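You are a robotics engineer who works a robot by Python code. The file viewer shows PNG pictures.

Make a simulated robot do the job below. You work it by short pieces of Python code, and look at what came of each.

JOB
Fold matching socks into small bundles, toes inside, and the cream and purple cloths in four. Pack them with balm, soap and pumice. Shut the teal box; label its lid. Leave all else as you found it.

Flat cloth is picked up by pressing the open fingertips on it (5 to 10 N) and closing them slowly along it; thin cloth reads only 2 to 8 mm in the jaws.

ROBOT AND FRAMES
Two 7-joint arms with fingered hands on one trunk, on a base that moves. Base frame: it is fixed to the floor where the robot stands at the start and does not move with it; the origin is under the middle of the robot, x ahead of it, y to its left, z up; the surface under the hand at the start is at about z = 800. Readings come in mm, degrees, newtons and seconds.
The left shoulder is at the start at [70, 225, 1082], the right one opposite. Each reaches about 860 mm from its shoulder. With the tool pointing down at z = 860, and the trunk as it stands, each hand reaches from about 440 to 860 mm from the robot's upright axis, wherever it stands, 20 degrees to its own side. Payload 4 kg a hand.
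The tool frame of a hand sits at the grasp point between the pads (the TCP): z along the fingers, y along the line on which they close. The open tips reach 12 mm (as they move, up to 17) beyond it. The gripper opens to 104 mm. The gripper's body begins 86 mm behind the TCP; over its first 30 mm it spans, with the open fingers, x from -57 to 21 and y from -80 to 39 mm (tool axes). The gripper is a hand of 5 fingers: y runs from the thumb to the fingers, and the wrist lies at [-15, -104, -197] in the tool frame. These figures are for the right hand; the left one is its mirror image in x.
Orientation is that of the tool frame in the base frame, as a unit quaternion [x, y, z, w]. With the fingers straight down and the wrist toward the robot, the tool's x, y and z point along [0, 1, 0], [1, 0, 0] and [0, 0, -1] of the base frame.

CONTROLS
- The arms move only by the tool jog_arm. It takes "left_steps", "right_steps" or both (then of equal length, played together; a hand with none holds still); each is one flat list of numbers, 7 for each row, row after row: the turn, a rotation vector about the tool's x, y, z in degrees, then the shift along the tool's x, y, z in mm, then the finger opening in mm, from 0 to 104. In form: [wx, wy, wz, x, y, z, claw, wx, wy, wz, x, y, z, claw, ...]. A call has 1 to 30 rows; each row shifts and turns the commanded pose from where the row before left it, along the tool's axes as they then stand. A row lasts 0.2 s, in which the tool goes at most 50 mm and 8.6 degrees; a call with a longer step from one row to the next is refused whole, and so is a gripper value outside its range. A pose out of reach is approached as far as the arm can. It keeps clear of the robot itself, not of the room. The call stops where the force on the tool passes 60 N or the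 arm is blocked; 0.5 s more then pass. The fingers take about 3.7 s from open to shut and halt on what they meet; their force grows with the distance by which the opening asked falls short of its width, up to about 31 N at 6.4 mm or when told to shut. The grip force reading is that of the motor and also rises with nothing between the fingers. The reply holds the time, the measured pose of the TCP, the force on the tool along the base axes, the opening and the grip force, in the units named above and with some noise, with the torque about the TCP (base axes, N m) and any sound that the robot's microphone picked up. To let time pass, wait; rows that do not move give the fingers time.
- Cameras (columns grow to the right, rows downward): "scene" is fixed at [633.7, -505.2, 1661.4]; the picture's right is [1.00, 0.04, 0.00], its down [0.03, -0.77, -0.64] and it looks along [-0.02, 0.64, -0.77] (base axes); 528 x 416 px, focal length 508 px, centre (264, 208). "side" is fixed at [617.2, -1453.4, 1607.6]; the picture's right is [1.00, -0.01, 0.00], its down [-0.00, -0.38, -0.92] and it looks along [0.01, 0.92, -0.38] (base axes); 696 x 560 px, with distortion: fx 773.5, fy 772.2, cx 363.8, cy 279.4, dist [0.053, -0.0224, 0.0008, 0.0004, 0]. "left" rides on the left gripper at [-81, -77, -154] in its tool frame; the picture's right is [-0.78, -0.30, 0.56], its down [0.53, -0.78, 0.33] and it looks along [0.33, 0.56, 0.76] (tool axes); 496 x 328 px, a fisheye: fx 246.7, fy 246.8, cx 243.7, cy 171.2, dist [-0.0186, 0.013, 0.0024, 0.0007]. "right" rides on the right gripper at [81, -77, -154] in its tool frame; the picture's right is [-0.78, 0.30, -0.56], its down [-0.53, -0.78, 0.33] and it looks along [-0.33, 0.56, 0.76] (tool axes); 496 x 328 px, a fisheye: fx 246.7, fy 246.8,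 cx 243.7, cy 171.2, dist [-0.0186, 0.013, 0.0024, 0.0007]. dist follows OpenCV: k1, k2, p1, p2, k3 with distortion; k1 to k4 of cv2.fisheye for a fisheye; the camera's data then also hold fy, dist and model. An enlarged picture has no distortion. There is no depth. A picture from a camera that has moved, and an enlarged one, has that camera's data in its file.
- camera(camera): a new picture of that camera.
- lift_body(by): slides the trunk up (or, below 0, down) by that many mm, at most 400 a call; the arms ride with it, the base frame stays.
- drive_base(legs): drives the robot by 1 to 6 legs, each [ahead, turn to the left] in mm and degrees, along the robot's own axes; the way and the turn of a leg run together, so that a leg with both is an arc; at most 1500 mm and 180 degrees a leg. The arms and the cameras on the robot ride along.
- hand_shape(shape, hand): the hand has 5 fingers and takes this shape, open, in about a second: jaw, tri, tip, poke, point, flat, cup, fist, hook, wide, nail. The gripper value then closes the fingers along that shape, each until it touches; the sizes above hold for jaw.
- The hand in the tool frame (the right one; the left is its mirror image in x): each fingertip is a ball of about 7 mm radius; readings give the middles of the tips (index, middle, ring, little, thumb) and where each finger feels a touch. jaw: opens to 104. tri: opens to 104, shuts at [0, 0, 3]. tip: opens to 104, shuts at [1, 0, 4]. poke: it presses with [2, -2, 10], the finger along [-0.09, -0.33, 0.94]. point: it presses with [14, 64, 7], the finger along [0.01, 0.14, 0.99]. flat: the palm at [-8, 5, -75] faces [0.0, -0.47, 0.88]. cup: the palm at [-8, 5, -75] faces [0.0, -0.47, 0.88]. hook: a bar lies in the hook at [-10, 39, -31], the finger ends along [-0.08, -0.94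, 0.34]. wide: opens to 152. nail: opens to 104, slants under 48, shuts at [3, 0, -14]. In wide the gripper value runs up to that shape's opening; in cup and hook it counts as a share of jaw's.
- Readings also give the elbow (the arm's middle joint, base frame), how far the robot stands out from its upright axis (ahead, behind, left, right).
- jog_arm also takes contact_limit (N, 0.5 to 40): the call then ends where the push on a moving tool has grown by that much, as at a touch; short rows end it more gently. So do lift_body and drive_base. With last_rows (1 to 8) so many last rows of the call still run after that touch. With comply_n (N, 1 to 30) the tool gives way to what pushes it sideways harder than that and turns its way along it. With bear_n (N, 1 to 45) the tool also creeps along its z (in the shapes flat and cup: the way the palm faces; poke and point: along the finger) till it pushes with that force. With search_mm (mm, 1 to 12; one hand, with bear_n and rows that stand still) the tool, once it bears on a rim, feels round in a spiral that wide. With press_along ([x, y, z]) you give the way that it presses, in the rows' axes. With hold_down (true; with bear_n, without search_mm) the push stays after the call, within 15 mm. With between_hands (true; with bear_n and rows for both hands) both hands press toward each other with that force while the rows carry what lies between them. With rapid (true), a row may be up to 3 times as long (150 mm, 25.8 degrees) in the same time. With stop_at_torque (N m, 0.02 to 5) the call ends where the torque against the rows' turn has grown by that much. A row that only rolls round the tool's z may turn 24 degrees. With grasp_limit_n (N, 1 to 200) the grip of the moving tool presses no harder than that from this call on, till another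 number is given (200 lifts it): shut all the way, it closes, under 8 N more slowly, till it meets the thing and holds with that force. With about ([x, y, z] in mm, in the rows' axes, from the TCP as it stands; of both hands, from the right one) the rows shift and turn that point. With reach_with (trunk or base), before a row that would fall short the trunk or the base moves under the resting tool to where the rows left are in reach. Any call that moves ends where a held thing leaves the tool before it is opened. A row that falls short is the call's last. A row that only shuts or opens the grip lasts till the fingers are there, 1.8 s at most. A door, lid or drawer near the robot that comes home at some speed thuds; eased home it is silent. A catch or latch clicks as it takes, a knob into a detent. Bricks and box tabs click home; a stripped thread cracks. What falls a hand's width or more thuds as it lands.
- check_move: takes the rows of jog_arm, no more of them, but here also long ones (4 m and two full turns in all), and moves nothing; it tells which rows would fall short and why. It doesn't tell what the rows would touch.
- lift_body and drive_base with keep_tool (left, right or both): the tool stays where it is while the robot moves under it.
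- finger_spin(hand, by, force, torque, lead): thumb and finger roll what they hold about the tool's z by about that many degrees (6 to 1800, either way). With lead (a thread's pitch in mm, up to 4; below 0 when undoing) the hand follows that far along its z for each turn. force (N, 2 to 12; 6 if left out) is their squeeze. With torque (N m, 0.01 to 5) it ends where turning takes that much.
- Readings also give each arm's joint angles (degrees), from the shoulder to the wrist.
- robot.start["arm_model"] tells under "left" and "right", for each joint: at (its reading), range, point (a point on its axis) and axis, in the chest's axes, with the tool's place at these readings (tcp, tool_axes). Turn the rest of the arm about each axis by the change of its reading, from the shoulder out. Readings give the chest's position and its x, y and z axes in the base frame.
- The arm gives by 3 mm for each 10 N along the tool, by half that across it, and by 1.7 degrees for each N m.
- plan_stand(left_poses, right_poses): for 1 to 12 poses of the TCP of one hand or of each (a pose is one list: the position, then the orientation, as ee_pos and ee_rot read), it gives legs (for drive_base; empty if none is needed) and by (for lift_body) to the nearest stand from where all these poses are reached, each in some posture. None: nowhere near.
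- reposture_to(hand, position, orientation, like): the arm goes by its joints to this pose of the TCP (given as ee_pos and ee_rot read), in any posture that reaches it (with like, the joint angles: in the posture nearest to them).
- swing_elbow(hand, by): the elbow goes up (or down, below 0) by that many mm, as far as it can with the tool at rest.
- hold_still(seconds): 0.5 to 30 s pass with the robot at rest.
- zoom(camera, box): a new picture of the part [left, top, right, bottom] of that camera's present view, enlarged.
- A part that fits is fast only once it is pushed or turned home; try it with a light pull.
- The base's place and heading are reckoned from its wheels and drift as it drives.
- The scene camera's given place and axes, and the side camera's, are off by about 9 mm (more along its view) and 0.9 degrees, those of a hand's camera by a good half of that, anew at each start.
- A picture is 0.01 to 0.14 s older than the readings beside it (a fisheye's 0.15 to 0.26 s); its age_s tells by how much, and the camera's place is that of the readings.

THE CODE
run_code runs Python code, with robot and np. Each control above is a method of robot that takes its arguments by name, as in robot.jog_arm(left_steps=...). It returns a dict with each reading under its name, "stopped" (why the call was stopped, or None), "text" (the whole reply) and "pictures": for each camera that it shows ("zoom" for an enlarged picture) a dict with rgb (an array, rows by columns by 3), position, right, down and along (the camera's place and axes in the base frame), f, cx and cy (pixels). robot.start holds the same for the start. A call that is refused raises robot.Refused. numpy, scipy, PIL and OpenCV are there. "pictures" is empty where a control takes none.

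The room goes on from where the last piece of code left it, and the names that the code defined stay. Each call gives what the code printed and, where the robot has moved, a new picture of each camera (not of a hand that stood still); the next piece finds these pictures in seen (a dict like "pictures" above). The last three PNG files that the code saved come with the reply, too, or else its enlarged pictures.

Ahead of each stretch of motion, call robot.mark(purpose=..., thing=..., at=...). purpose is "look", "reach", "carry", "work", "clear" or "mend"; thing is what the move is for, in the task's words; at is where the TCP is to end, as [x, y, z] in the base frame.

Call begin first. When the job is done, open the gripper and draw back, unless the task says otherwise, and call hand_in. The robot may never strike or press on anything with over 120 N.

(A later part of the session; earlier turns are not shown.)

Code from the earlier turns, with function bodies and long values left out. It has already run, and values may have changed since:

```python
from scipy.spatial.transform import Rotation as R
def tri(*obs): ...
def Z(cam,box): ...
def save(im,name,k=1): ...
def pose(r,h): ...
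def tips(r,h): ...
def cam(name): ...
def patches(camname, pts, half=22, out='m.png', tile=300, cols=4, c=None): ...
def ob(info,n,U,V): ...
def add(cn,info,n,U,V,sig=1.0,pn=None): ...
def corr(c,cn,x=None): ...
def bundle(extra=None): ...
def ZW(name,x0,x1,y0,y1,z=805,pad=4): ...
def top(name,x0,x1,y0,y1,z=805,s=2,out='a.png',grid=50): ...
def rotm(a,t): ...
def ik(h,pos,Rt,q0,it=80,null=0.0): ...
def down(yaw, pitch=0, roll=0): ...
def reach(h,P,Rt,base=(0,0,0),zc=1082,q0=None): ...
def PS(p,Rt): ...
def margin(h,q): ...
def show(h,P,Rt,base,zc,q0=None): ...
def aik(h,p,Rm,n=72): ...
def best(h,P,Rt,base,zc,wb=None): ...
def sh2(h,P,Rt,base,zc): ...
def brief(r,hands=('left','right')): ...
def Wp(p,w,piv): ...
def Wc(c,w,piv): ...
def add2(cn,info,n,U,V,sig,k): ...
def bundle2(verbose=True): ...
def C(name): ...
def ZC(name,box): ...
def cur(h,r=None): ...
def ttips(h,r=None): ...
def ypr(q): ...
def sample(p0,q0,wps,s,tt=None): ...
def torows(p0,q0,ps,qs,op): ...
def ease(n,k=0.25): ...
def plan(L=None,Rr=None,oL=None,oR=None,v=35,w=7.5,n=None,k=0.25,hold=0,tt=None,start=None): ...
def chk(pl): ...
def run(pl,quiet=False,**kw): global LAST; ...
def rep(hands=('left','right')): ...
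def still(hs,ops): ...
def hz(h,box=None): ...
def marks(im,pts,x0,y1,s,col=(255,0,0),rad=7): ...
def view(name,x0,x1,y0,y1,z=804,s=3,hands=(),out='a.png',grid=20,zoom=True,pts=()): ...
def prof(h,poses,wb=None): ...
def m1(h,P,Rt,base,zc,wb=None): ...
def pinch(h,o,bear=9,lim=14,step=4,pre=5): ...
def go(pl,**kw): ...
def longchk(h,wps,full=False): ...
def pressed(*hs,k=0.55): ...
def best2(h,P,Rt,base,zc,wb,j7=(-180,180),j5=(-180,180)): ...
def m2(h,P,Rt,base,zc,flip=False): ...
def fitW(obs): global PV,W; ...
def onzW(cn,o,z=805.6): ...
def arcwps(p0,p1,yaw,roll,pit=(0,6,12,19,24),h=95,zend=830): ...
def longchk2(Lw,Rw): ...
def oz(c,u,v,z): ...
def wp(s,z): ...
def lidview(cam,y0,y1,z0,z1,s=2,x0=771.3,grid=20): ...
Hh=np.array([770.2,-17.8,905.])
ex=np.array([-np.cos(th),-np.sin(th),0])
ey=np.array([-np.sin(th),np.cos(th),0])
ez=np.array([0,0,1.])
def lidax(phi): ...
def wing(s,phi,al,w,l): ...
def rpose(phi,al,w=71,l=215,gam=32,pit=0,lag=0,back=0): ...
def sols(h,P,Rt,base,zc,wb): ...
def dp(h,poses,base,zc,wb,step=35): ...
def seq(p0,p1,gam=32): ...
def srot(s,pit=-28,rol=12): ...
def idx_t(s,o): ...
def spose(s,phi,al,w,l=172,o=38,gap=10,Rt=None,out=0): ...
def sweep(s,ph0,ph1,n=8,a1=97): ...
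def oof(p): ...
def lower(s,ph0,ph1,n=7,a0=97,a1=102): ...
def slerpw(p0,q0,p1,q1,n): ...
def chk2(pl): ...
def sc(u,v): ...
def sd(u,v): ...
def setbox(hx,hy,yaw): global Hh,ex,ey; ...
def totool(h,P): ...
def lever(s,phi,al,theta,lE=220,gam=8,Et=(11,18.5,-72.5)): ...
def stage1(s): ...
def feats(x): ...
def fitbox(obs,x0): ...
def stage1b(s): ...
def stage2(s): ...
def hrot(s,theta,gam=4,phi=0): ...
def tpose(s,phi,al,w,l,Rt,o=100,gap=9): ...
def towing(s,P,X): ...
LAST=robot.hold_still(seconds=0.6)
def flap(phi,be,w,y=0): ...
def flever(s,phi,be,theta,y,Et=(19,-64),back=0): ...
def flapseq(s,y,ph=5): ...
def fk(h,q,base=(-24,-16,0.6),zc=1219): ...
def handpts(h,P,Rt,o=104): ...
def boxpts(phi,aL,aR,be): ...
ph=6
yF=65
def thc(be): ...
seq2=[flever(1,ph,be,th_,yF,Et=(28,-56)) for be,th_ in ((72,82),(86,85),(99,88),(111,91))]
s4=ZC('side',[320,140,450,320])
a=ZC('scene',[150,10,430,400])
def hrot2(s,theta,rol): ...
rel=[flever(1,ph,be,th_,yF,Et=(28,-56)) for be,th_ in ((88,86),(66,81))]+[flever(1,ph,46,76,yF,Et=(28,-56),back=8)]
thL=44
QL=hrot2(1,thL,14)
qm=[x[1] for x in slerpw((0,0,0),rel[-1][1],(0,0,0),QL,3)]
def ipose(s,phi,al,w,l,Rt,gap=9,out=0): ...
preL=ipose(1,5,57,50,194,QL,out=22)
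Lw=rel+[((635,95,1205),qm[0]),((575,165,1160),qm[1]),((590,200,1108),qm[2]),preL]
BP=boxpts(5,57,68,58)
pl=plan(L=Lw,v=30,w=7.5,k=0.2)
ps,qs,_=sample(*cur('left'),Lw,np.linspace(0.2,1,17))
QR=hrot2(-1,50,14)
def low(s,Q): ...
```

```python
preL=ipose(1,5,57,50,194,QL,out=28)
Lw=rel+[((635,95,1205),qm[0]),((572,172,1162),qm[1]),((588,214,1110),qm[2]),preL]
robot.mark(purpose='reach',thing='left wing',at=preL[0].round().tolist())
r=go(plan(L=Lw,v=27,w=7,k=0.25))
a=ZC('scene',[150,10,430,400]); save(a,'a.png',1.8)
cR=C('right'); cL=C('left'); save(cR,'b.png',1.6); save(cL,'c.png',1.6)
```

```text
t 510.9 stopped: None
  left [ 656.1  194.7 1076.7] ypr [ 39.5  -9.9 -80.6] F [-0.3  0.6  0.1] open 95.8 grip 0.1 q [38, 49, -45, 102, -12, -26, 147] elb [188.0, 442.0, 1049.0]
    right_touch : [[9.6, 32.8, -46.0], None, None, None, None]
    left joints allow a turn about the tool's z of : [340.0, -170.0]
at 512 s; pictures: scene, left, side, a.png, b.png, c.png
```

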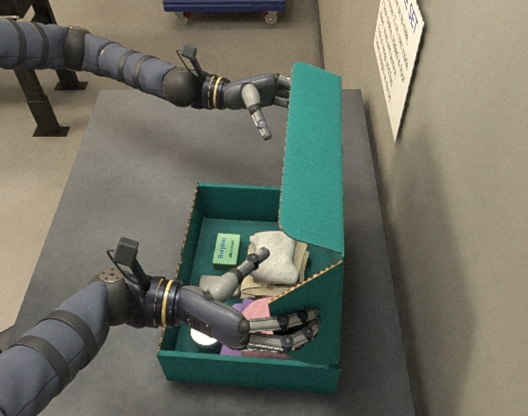

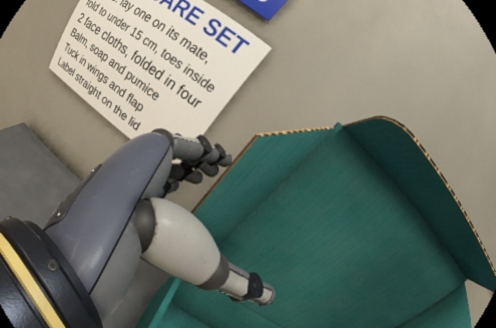

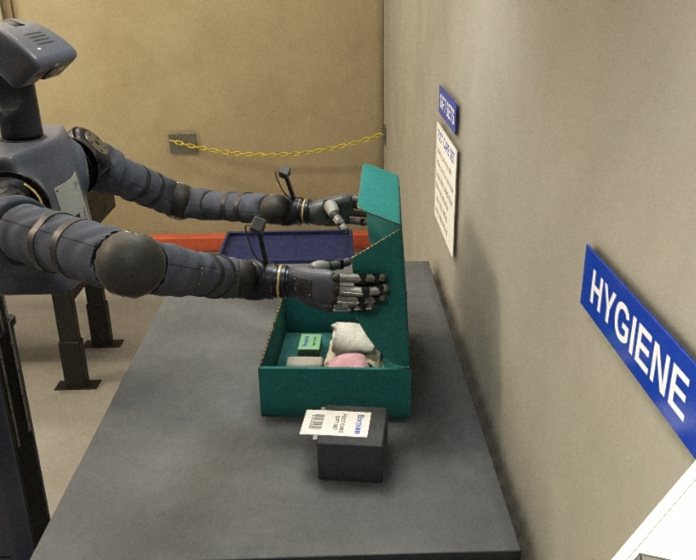

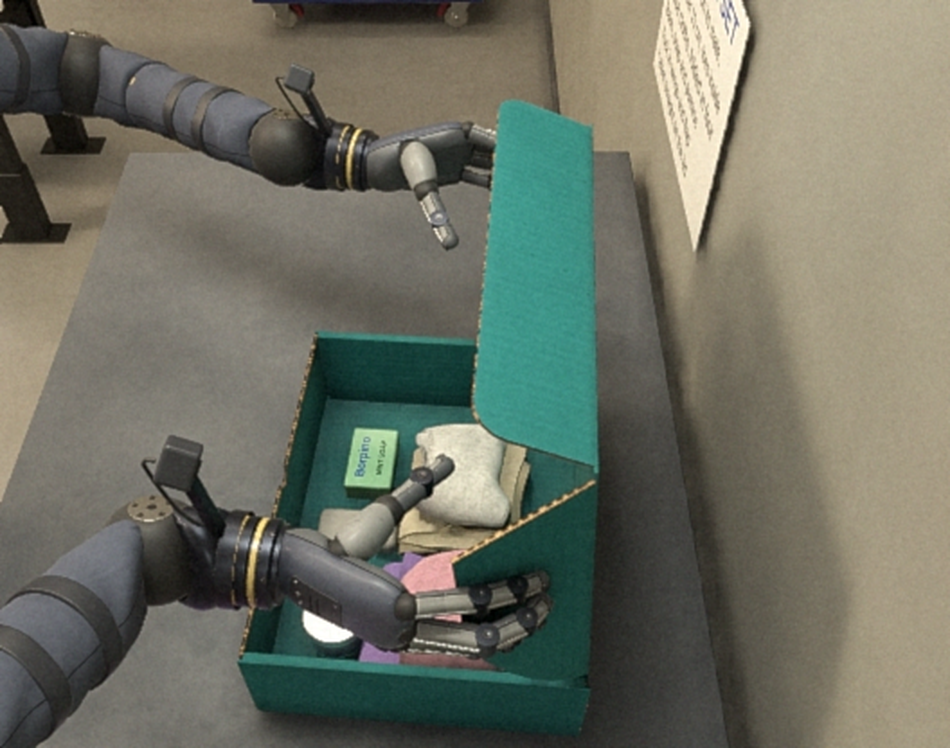

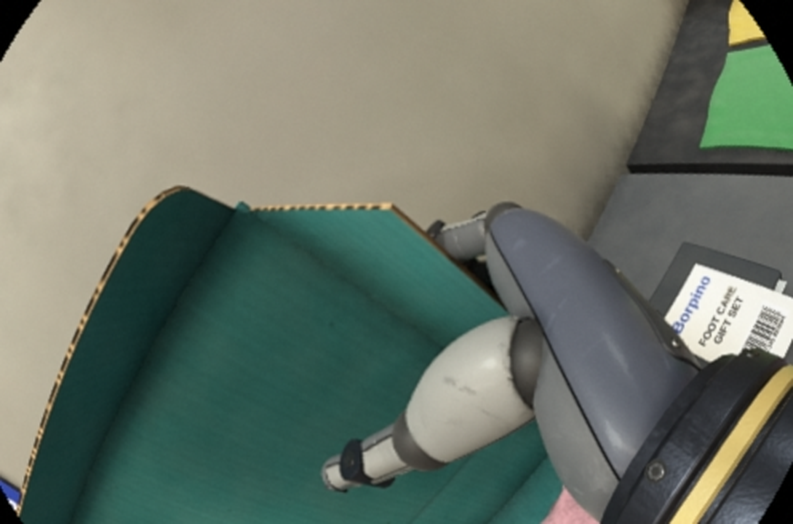

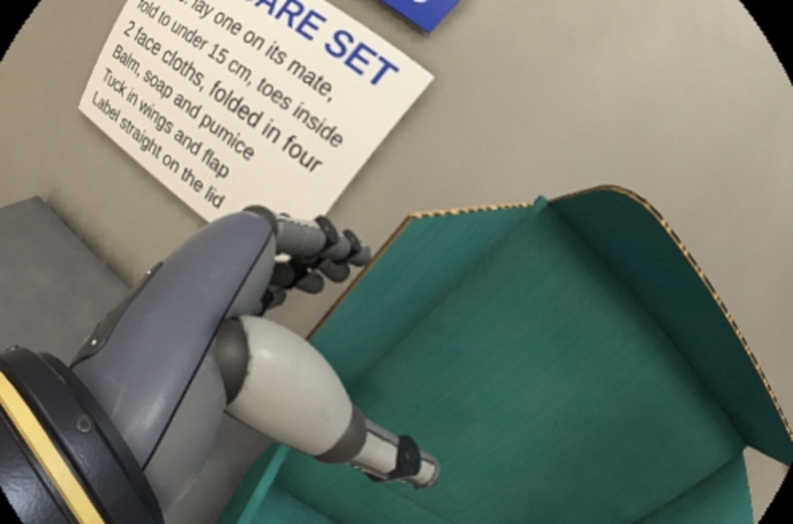

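```python
rep()
a=ZC('scene',[130,0,480,300]); s_=ZC('side',[230,120,560,400])
cL=C('left'); cR=C('right')
save(a,'a.png',1.8); save(s_,'b.png',1.4)
save(np.hstack([cL['rgb'],cR['rgb']]),'c.png',1.6)
print(a['rgb'].shape,s_['rgb'].shape)
print(Hh,ex,ey)
```

```text
t 510.9 stopped: None
  left [ 656.1  194.7 1076.7] ypr [ 39.5  -9.9 -80.6] F [-0.3  0.6  0.1] open 95.8 grip 0.1 q [38, 49, -45, 102, -12, -26, 147] elb [188.0, 442.0, 1049.0]
  right [ 645.2 -158.5 1090.5] ypr [-57.3  -0.2  86. ] F [-4.4 -3.8 -5.1] open 95.0 grip 0.0 q [92, 40, -116, 109, -11, -75, -158] elb [307.0, -446.0, 1219.0]
    right_touch : [[9.6, 32.8, -46.0], None, None, None, None]
    left joints allow a turn about the tool's z of : [340.0, -170.0]
(416, 528, 3) (562, 696, 3)
[739.5  -9.  905. ] [-1.   0.1  0. ] [0.1 1.  0. ]
at 514 s; pictures: a.png, b.png, c.png
```

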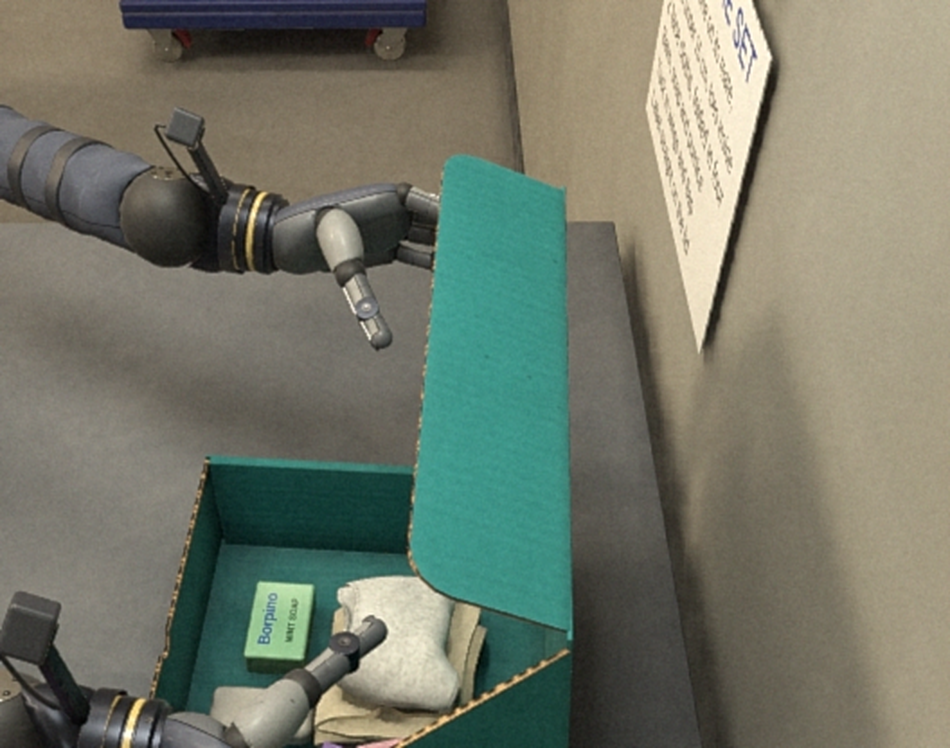

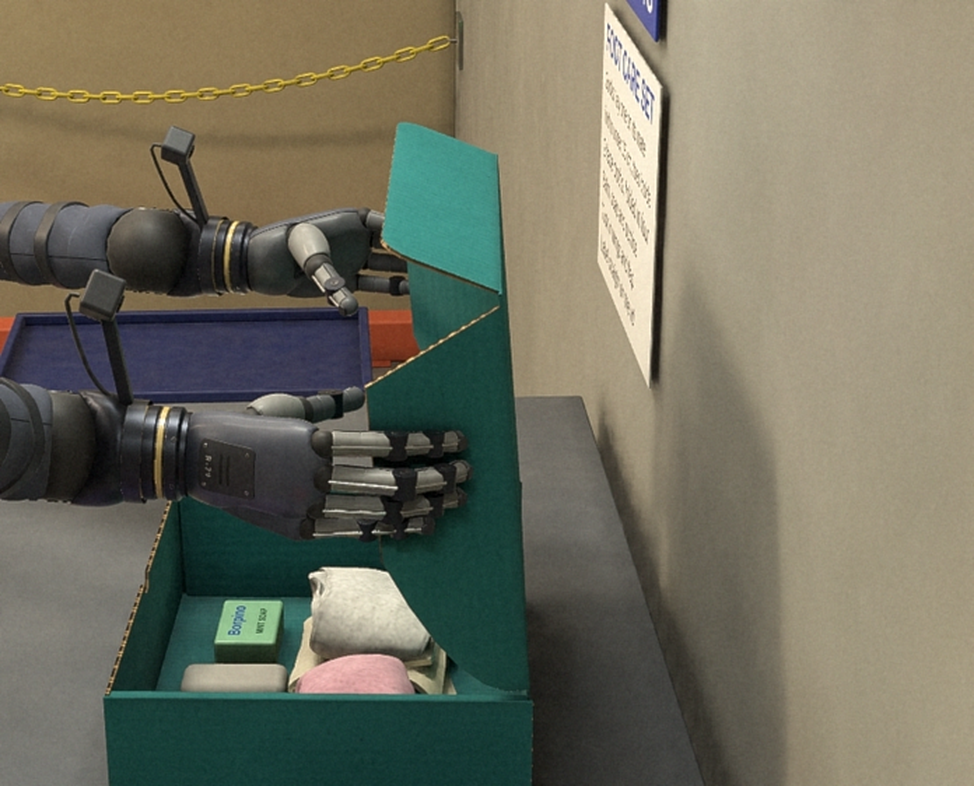

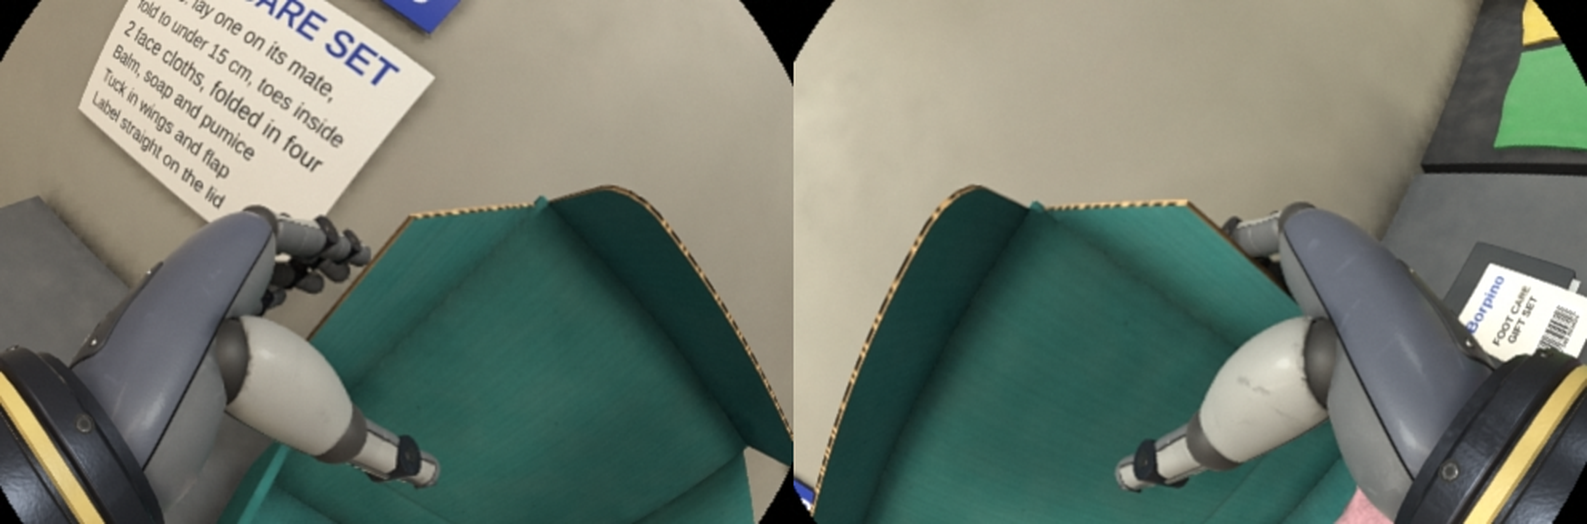

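```python
a=ZC('scene',[150,40,450,416]); save(a,'a.png',2.2); print(a['rgb'].shape)
s_=ZC('side',[260,150,500,430]); save(s_,'b.png',1.6); print(s_['rgb'].shape)
print(ttips('left').round(0)); print(ttips('right').round(0)); print(LAST['right_fingertips'], LAST['left_fingertips'])
```

```text
(416, 528, 3)
(562, 696, 3)
[[ 701.  228. 1092.]
 [ 704.  231. 1076.]
 [ 703.  238. 1060.]
 [ 687.  251. 1047.]
 [ 612.  156. 1066.]]
[[ 677. -200. 1096.]
 [ 680. -206. 1080.]
 [ 676. -209. 1063.]
 [ 658. -218. 1049.]
 [ 614. -107. 1091.]]
[[6.1, 52.5, 4.3], [-10.9, 58.6, 4.2], [-27.6, 59.0, 0.8], [-42.8, 57.3, -18.5], [1.3, -59.9, 1.6]] [[-6.1, 57.9, 2.2], [10.6, 59.2, 4.3], [27.8, 59.8, 1.5], [43.2, 53.7, -17.0], [0.4, -59.8, 1.4]]
at 516 s; pictures: a.png, b.png
```

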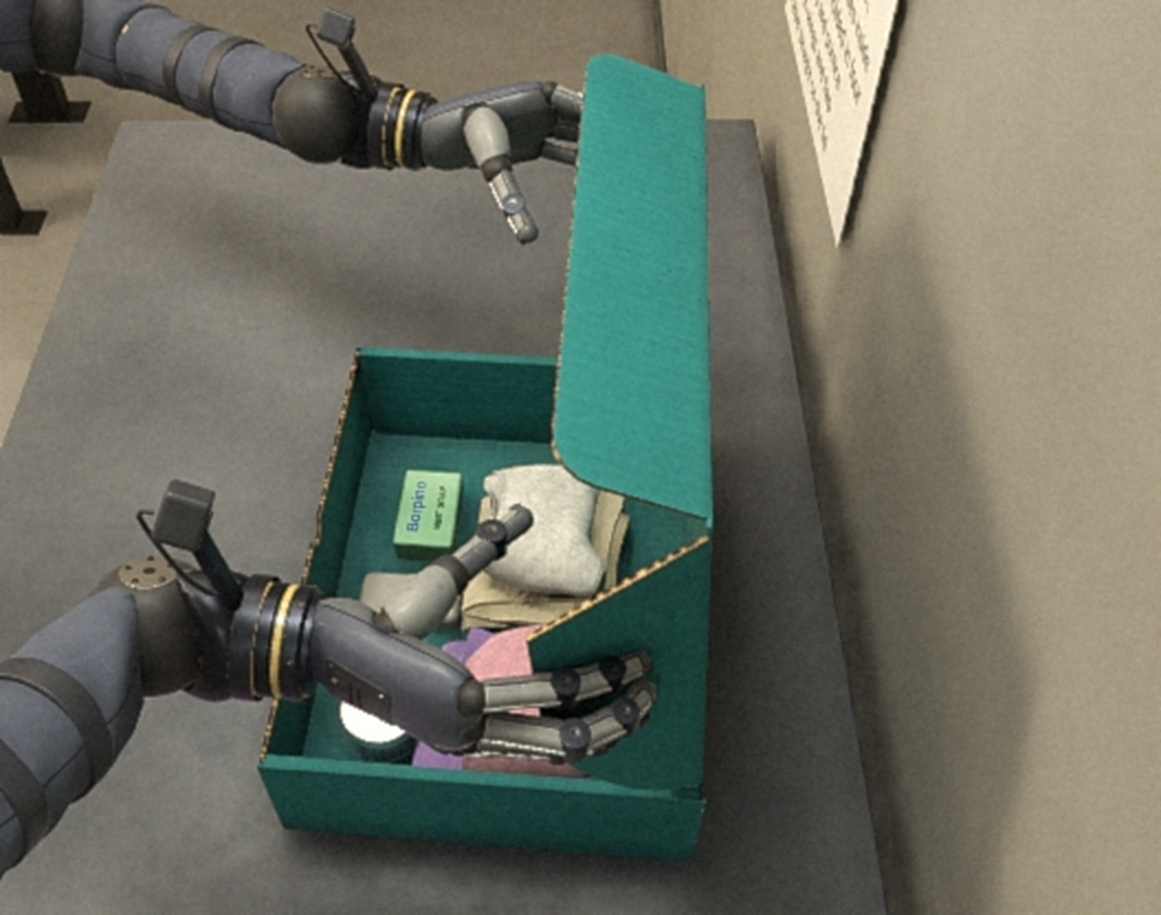

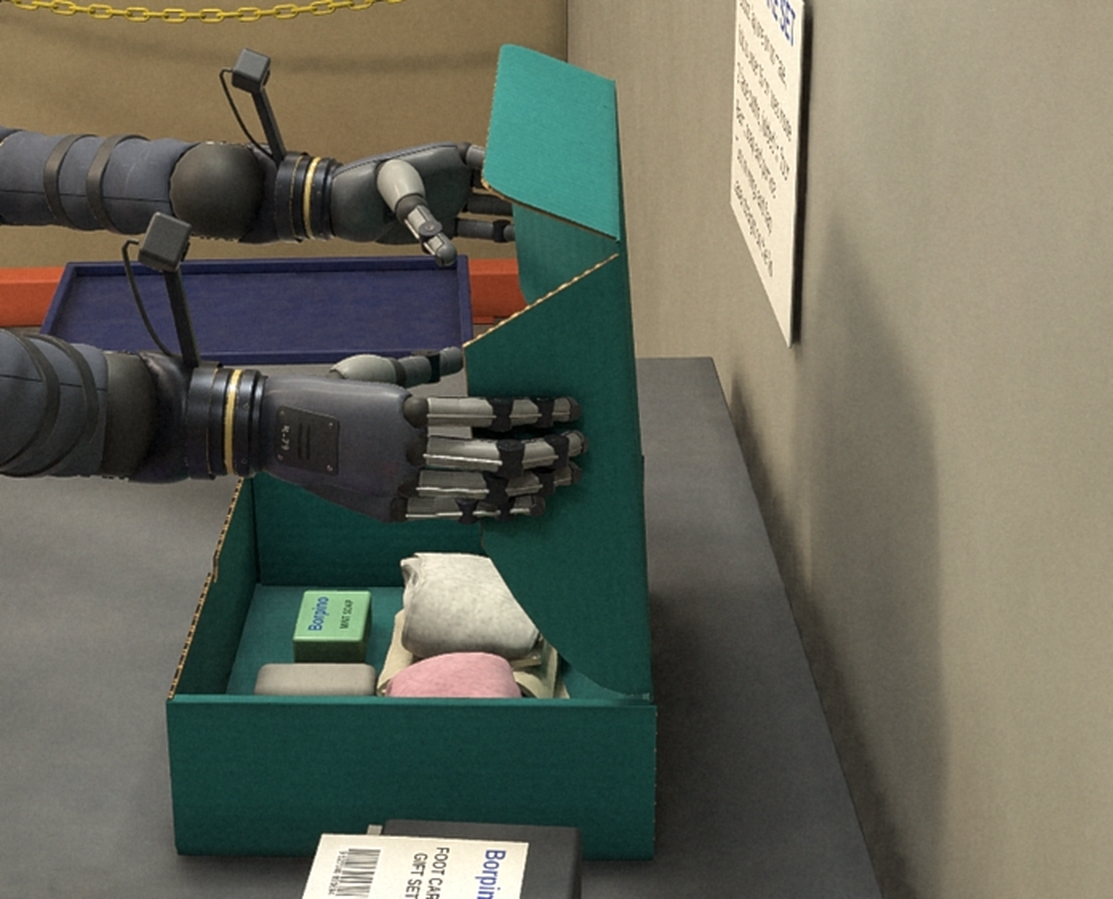

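```python
k=2.2;k2=1.6
obs=[(a,357/k,348/k,'flt'),(a,260/k,767/k,'frt'),(a,284/k,828/k,'frb'),(a,693/k,857/k,'brb'),(a,704/k,800/k,'hR'),(a,528/k,638/k,'Rt'),(a,708/k,539/k,'Rr'),(a,712/k,522/k,'cR'),(a,704/k,88/k,'cL'),
(s_,167/k2,703/k2,'frt'),(s_,177/k2,855/k2,'frb'),(s_,654/k2,859/k2,'brb'),(s_,656/k2,706/k2,'hR'),(s_,464/k2,346/k2,'Rt'),(s_,617/k2,256/k2,'Rr'),(s_,619/k2,242/k2,'cR'),(s_,615/k2,79/k2,'cL'),
(cL,410/1.6,215/1.6,'Lt'),(cL,534/1.6,204/1.6,'Lr'),(cR,(1188-793.6)/1.6,203/1.6,'Rt'),(cR,(1043-793.6)/1.6,209/1.6,'Rr')]
X=fitbox(obs,np.array([739.5,-8,-3.6,5,57,68,58,0,0.]))
print(towing(1,ttips('left'),X)); print(towing(-1,ttips('right'),X))
print(ypr(QL),ypr(QR))
```

```text
[739.9  -4.1  -3.1   4.6  54.9  65.2  58.    0.4   0.1] res [0.9 1.2 1.  3.  1.3 1.2 1.  0.9 0.8 0.2 1.1 1.3 0.1 0.4 1.5 2.2 0.8 0.1 0.2 2.1 3.6]
[[ 64. 191.  28.]
 [ 64. 174.  32.]
 [ 70. 158.  36.]
 [ 92. 147.  36.]
 [ 91. 171. -85.]]
[[ 45. 195.  11.]
 [ 47. 178.  17.]
 [ 52. 162.  18.]
 [ 73. 149.  19.]
 [ 70. 196. -99.]]
[ 39.5  -9.7 -79.8] [-52.7 -10.7  80.9]
at 516 s; pictures: none, as the robot has not moved
```

```python
setbox(739.9,-5.5,-3.2)
QL=hrot2(1,44,14); QR=hrot2(-1,50,14)
Lw=low(1,QL); Rw=low(-1,QR)
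for w in Lw: print(w[0].round(0))
for w in Rw: print(w[0].round(0))
longchk2(Lw,Rw)
robot.mark(purpose='work',thing='wings of the teal box',at=[float(v) for v in Lw[2][0]])
pl=plan(L=Lw[:3],Rr=Rw[:3],v=7,w=2.5,tt=np.array([0,0.4,0.7,1.0]))
print(len(pl['left'])//7)
go(pl)
a=ZC('scene',[150,40,450,416]); save(a,'a.png',2.2)
cL=C('left'); cR=C('right'); save(np.hstack([cL['rgb'],cR['rgb']]),'c.png',1.6)
print(LAST['right_fingertips'], LAST['left_fingertips'])
```

```text
[ 649.  159. 1080.]
[ 642.  148. 1078.]
[ 637.  137. 1077.]
[ 600.  139. 1059.]
[ 567.  141. 1033.]
[ 541.  142. 1002.]
[524. 143. 972.]
[514. 144. 946.]
[ 636. -155. 1079.]
[ 630. -143. 1077.]
[ 626. -132. 1076.]
[ 589. -130. 1058.]
[ 556. -128. 1032.]
[ 530. -126. 1001.]
[ 513. -125.  971.]
[ 503. -125.  945.]
every row is in reach

Traceback (most recent call last):
  File "code172", line 8, in <module>
    pl=plan(L=Lw[:3],Rr=Rw[:3],v=7,w=2.5,tt=np.array([0,0.4,0.7,1.0]))
  File "code20", line 47, in plan
    out=build(n); A=np.vstack([np.array(x).reshape(-1,7) for x in out.values()])
  File "code20", line 40, in build
    s=ease(n,k); ps,qs,t=sample(*S[h],wps,s,tt)
                         ~~~~~~^^^^^^^^^^^^^^^^
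  File "code20", line 25, in sample
    return PchipInterpolator(t,P)(s), Slerp(t,R.concatenate(Qs))(np.clip(s,t[0],t[-1])), t
           ~~~~~~~~~~~~~~~~~^^^^^
ValueError: The length of `y` along `axis`=0 doesn't match the length of `x`
at 518 s; pictures: scene, side
```

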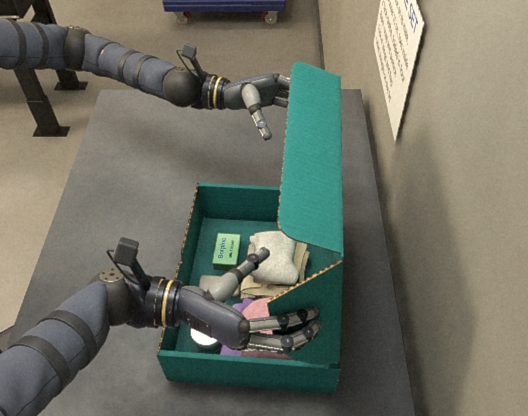

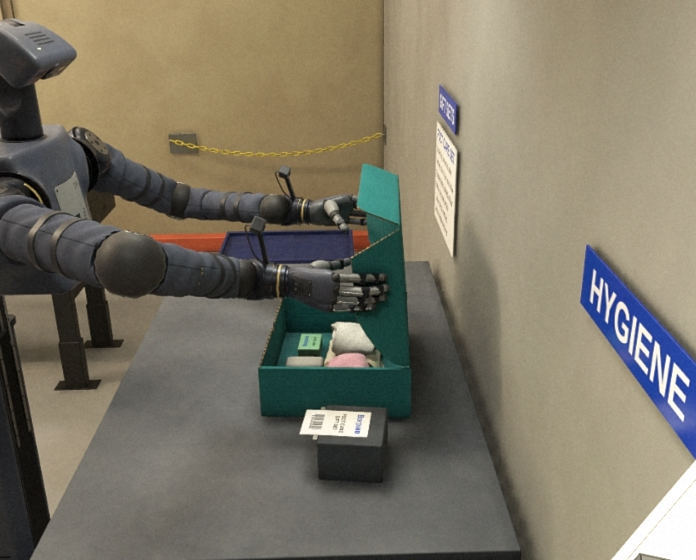

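```python
for h,s,Ws in (('left',1,Lw),('right',-1,Rw)):
    for i,ph in ((2,8),(4,32),(5,44),(6,54),(7,62)):
        Pp=handpts(h,*Ws[i]); d=Pp-Hh; B=np.c_[d@ex,d@ey,d@ez]
        bp=boxpts(ph,101,101,58)
        dm=np.linalg.norm(Pp[:,None]-bp[None],axis=2).min(1)
        print(h,ph,'idx',B[0].round(0),'ring',B[1].round(0),'lit',B[2].round(0),'th',B[3].round(0),'d',dm.round(0))
```

```text
left 8 idx [ 66. 173. 187.] ring [ 67. 184. 155.] lit [ 83. 199. 143.] th [152.  95. 161.] d [ 12.  23.  40.  67.  44.  64.  58.  70.  65. 154. 209.]
left 32 idx [136. 173. 144.] ring [137. 184. 111.] lit [153. 199. 100.] th [222.  95. 118.] d [ 12.  25.  43.  66.  43.  66.  53.  73.  54. 121. 196.]
left 44 idx [163. 173. 112.] ring [164. 184.  80.] lit [180. 199.  68.] th [249.  95.  86.] d [ 12.  26.  44.  63.  42.  67.  53.  72.  49. 102. 179.]
left 54 idx [180. 173.  82.] ring [181. 184.  50.] lit [196. 199.  38.] th [266.  95.  56.] d [ 12.  27.  45.  60.  41.  66.  52.  69.  50.  94. 161.]
left 62 idx [189. 173.  56.] ring [191. 184.  24.] lit [206. 199.  12.] th [276.  95.  30.] d [ 12.  27.  45.  61.  41.  66.  50.  66.  50.  93. 149.]
right 8 idx [  66. -173.  187.] ring [  68. -184.  155.] lit [  84. -197.  142.] th [143. -86. 159.] d [ 12.  23.  39.  71.  43.  62.  52.  65.  64. 152. 206.]
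right 32 idx [ 136. -173.  144.] ring [ 138. -184.  111.] lit [ 154. -197.   99.] th [213. -86. 116.] d [ 12.  25.  42.  71.  41.  64.  46.  69.  54. 122. 193.]
right 44 idx [ 163. -173.  112.] ring [ 165. -184.   80.] lit [ 181. -197.   68.] th [240. -86.  84.] d [ 12.  26.  43.  69.  40.  64.  46.  67.  49. 103. 180.]
right 54 idx [ 180. -173.   82.] ring [ 182. -184.   50.] lit [ 198. -197.   38.] th [257. -86.  54.] d [ 12.  27.  43.  67.  39.  64.  46.  63.  49.  93. 161.]
right 62 idx [ 189. -173.   56.] ring [ 191. -184.   24.] lit [ 208. -197.   12.] th [267. -86.  28.] d [ 12.  27.  43.  66.  39.  64.  45.  60.  53.  92. 148.]
at 518 s; pictures: none, as the robot has not moved
```

```python
robot.mark(purpose='work',thing='wings of the teal box',at=[float(v) for v in Lw[2][0]])
pl=plan(L=Lw[:3],Rr=Rw[:3],v=7,w=2.5,tt=[0.45,0.72,1.0])
print(len(pl['left'])//7)
go(pl)
a=ZC('scene',[150,40,450,416]); save(a,'a.png',2.2)
cL=C('left'); cR=C('right'); save(np.hstack([cL['rgb'],cR['rgb']]),'c.png',1.6)
print(LAST['right_fingertips'], LAST['left_fingertips'])
```

```text
16
t 522.1 stopped: None
  left [ 637.5  139.2 1078.2] ypr [ 40.3  -9.5 -79.6] F [3.2 5.3 0.9] open 96.5 grip 0.0 q [38, 44, -46, 108, -13, -37, 143] elb [201.0, 419.0, 1031.0]
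  right [ 626.9 -134.1 1075.9] ypr [-52.9 -10.6  81.2] F [-4.4 -8.5 -4. ] open 95.8 grip 0.1 q [92, 38, -120, 111, -16, -78, -166] elb [314.0, -437.0, 1219.0]
    left_touch : [[-7.1, 49.3, 9.0], None, None, None, None]
    right_touch : [[7.6, 48.7, 7.5], None, None, None, None]
    left joints allow a turn about the tool's z of : [330.0, -140.0]
    right joints allow a turn about the tool's z of : [360.0, -40.0]
[[5.7, 52.4, 4.9], [-10.9, 58.6, 4.2], [-27.6, 59.0, 0.8], [-42.8, 57.3, -18.5], [1.3, -59.9, 1.6]] [[-5.1, 51.5, 4.8], [10.6, 59.2, 4.3], [27.8, 59.8, 1.5], [42.6, 54.0, -18.3], [0.7, -58.6, 1.8]]
at 523 s; pictures: scene, right, left, side, a.png, c.png
```

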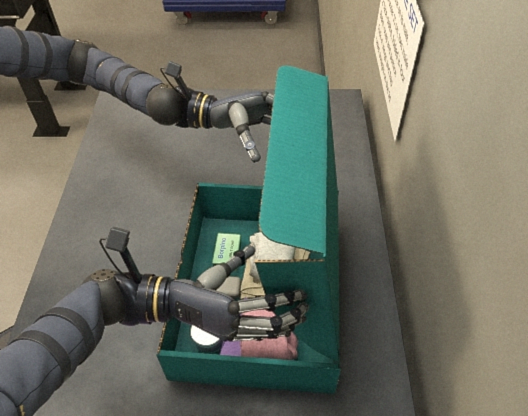

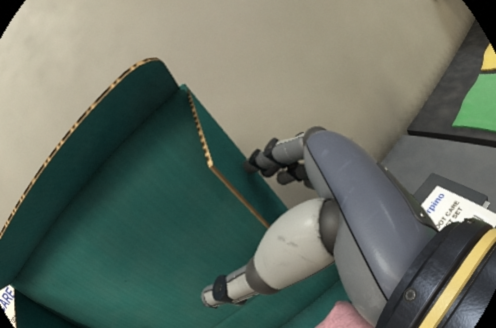

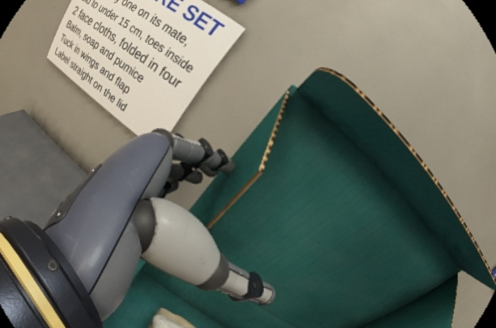

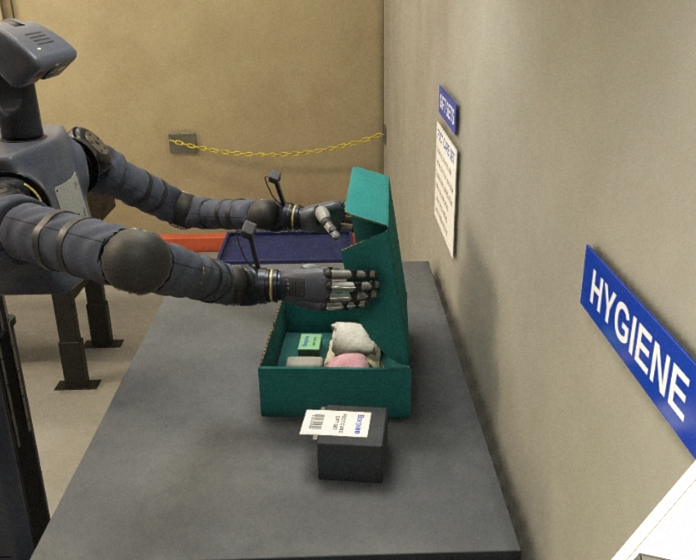

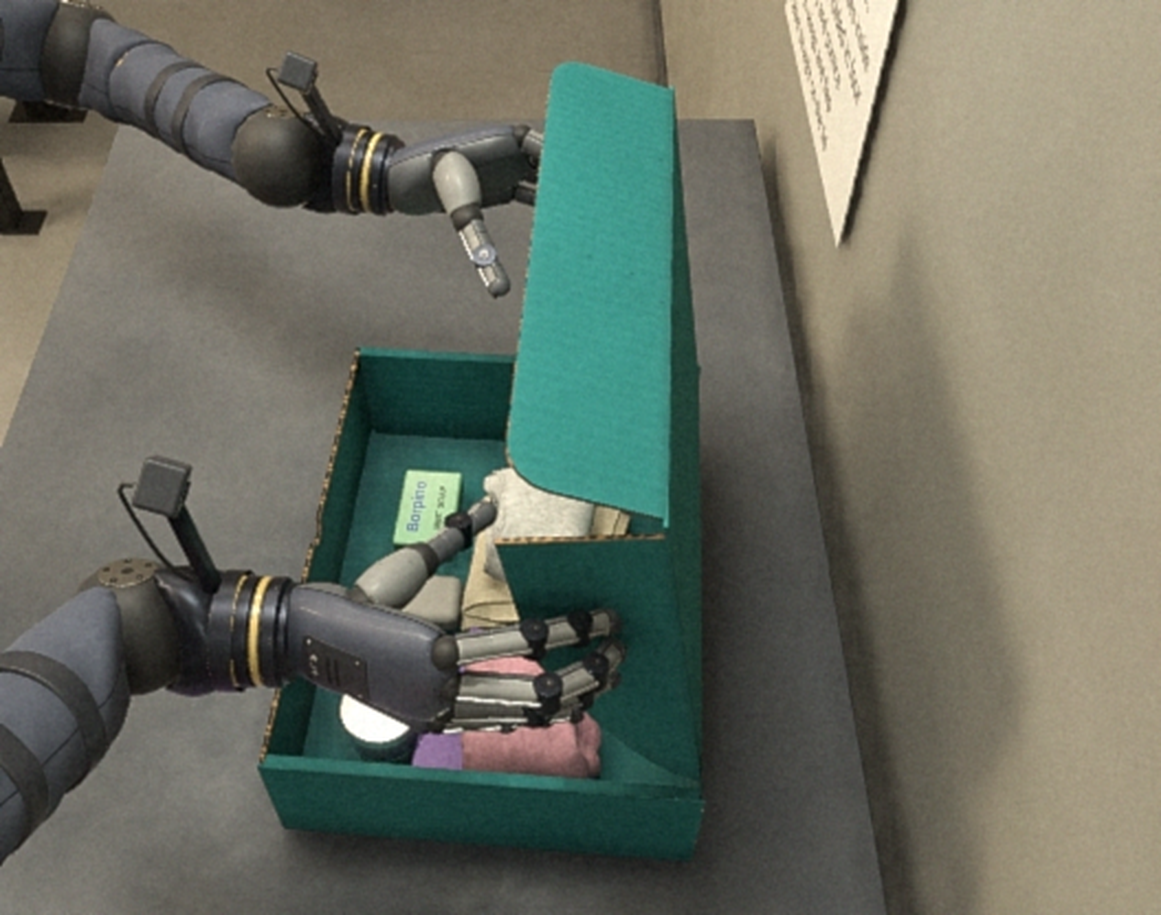

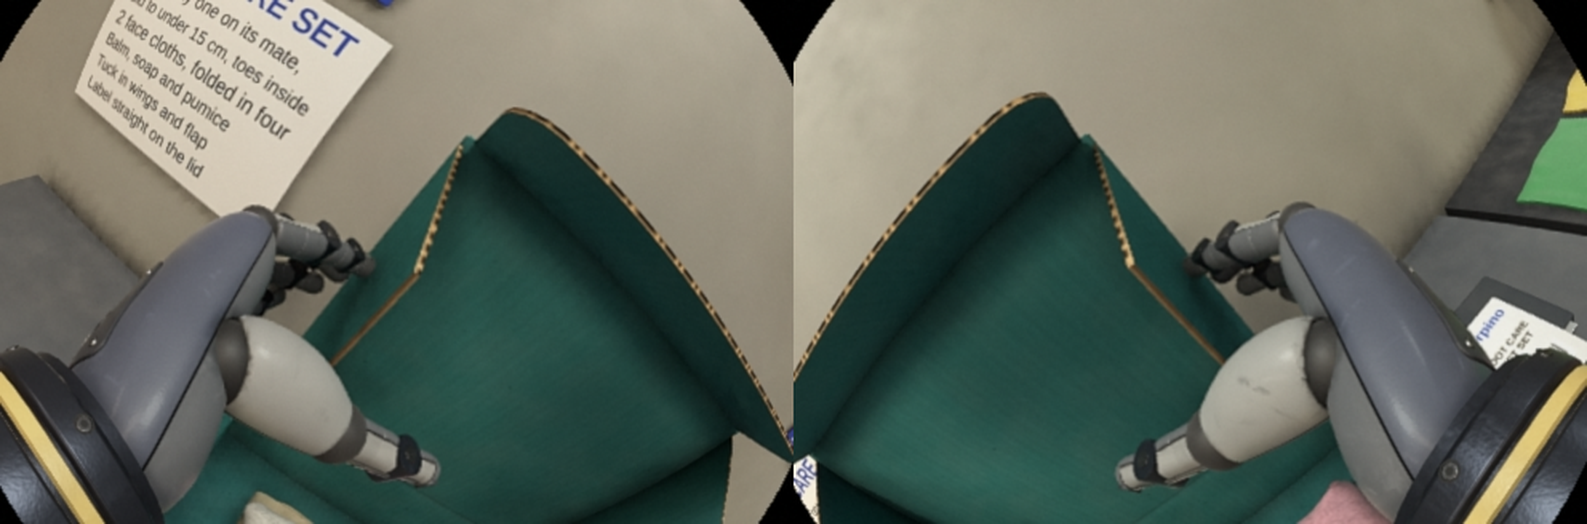

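```python
s_=ZC('side',[260,150,500,430]); save(s_,'b.png',1.6)
base_obs=[(a,357/k,348/k,'flt'),(a,260/k,767/k,'frt'),(a,284/k,828/k,'frb'),(a,693/k,857/k,'brb'),(a,704/k,800/k,'hR')]
obs=base_obs+[(a,497/k,541/k,'Rt'),(a,663/k,537/k,'Rr'),(a,668/k,522/k,'cR'),(a,673/k,91/k,'cL'),
(cL,418/1.6,273/1.6,'Lt'),(cL,461/1.6,147/1.6,'Lr'),(cR,(1130-793.6)/1.6,266/1.6,'Rt'),(cR,(1096-793.6)/1.6,147/1.6,'Rr')]
X=fitbox(obs,np.array([739.5,-5,-3.2,8,100,100,58,0,0.]))
print(towing(1,ttips('left'),X)); print(towing(-1,ttips('right'),X))
```

```text
[740.4  -3.9  -3.    8.8 100.8 104.1  58.    0.4   0.1] res [1.1 0.7 1.6 2.7 1.  1.3 1.2 1.  1.5 0.1 1.4 2.  1.4]
[[ 40. 194.   5.]
 [ 36. 180.  14.]
 [ 39. 164.  21.]
 [ 55. 155.  38.]
 [136. 184. -49.]]
[[ 39. 194.  11.]
 [ 36. 179.  19.]
 [ 39. 164.  27.]
 [ 52. 154.  45.]
 [133. 181. -49.]]
at 525 s; pictures: b.png
```

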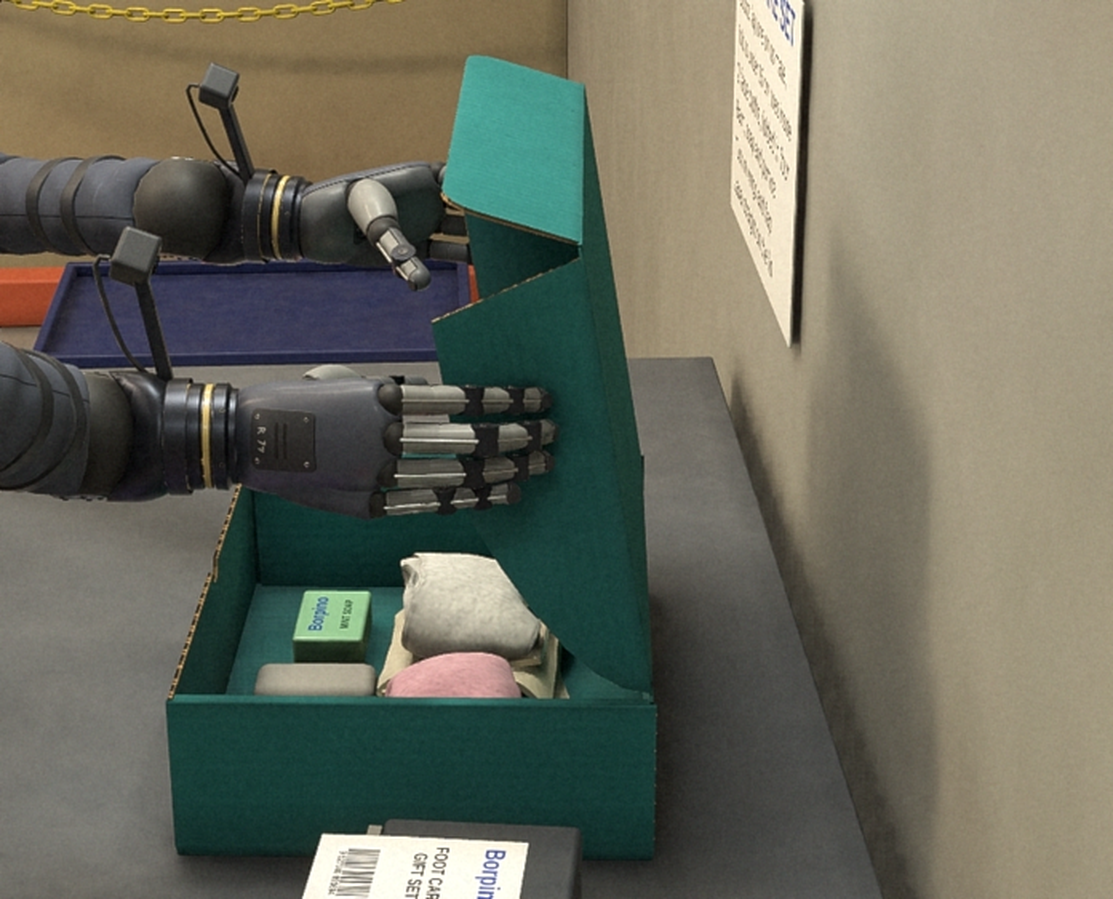

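```python
setbox(739.9,-5.5,-3.2)
robot.mark(purpose='work',thing='lid of the teal box',at=[float(v) for v in Lw[5][0]])
pl=plan(L=Lw[3:6],Rr=Rw[3:6],v=11,w=2.5,tt=[0.333,0.667,1.0])
print(len(pl['left'])//7)
go(pl)
a=ZC('scene',[150,40,450,416]); save(a,'a.png',2.2)
s_=ZC('side',[220,170,460,430]); save(s_,'b.png',1.6)
cL=C('left'); cR=C('right'); save(np.hstack([cL['rgb'],cR['rgb']]),'c.png',1.6)
print(LAST['right_fingertips'], LAST['left_fingertips'])
```

```text
14
t 528.2 stopped: None
  left [ 540.1  141.4 1000.4] ypr [ 39.6  -9.5 -79.8] F [0.5 0.1 0.5] open 97.9 grip 0.0 q [9, 43, -34, 119, -32, -32, 147] elb [95.0, 418.0, 975.0]
  right [ 528.6 -124.5 1001.6] ypr [-51.9 -10.8  80.5] F [-3.4 -1.5 -3.3] open 97.2 grip 0.1 q [82, 37, -128, 121, -27, -94, -163] elb [312.0, -432.0, 1169.0]
    left joints allow a turn about the tool's z of : [20.0, -130.0]
    right joints allow a turn about the tool's z of : [350.0, -30.0]
[[5.8, 53.7, 4.1], [-10.9, 58.6, 4.2], [-27.6, 59.0, 0.8], [-42.8, 57.3, -18.5], [1.3, -59.9, 1.6]] [[-4.7, 54.5, 4.0], [10.6, 59.2, 4.3], [27.8, 59.8, 1.5], [42.8, 55.1, -18.0], [0.7, -58.6, 1.8]]
at 529 s; pictures: scene, right, left, side, a.png, b.png, c.png
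```

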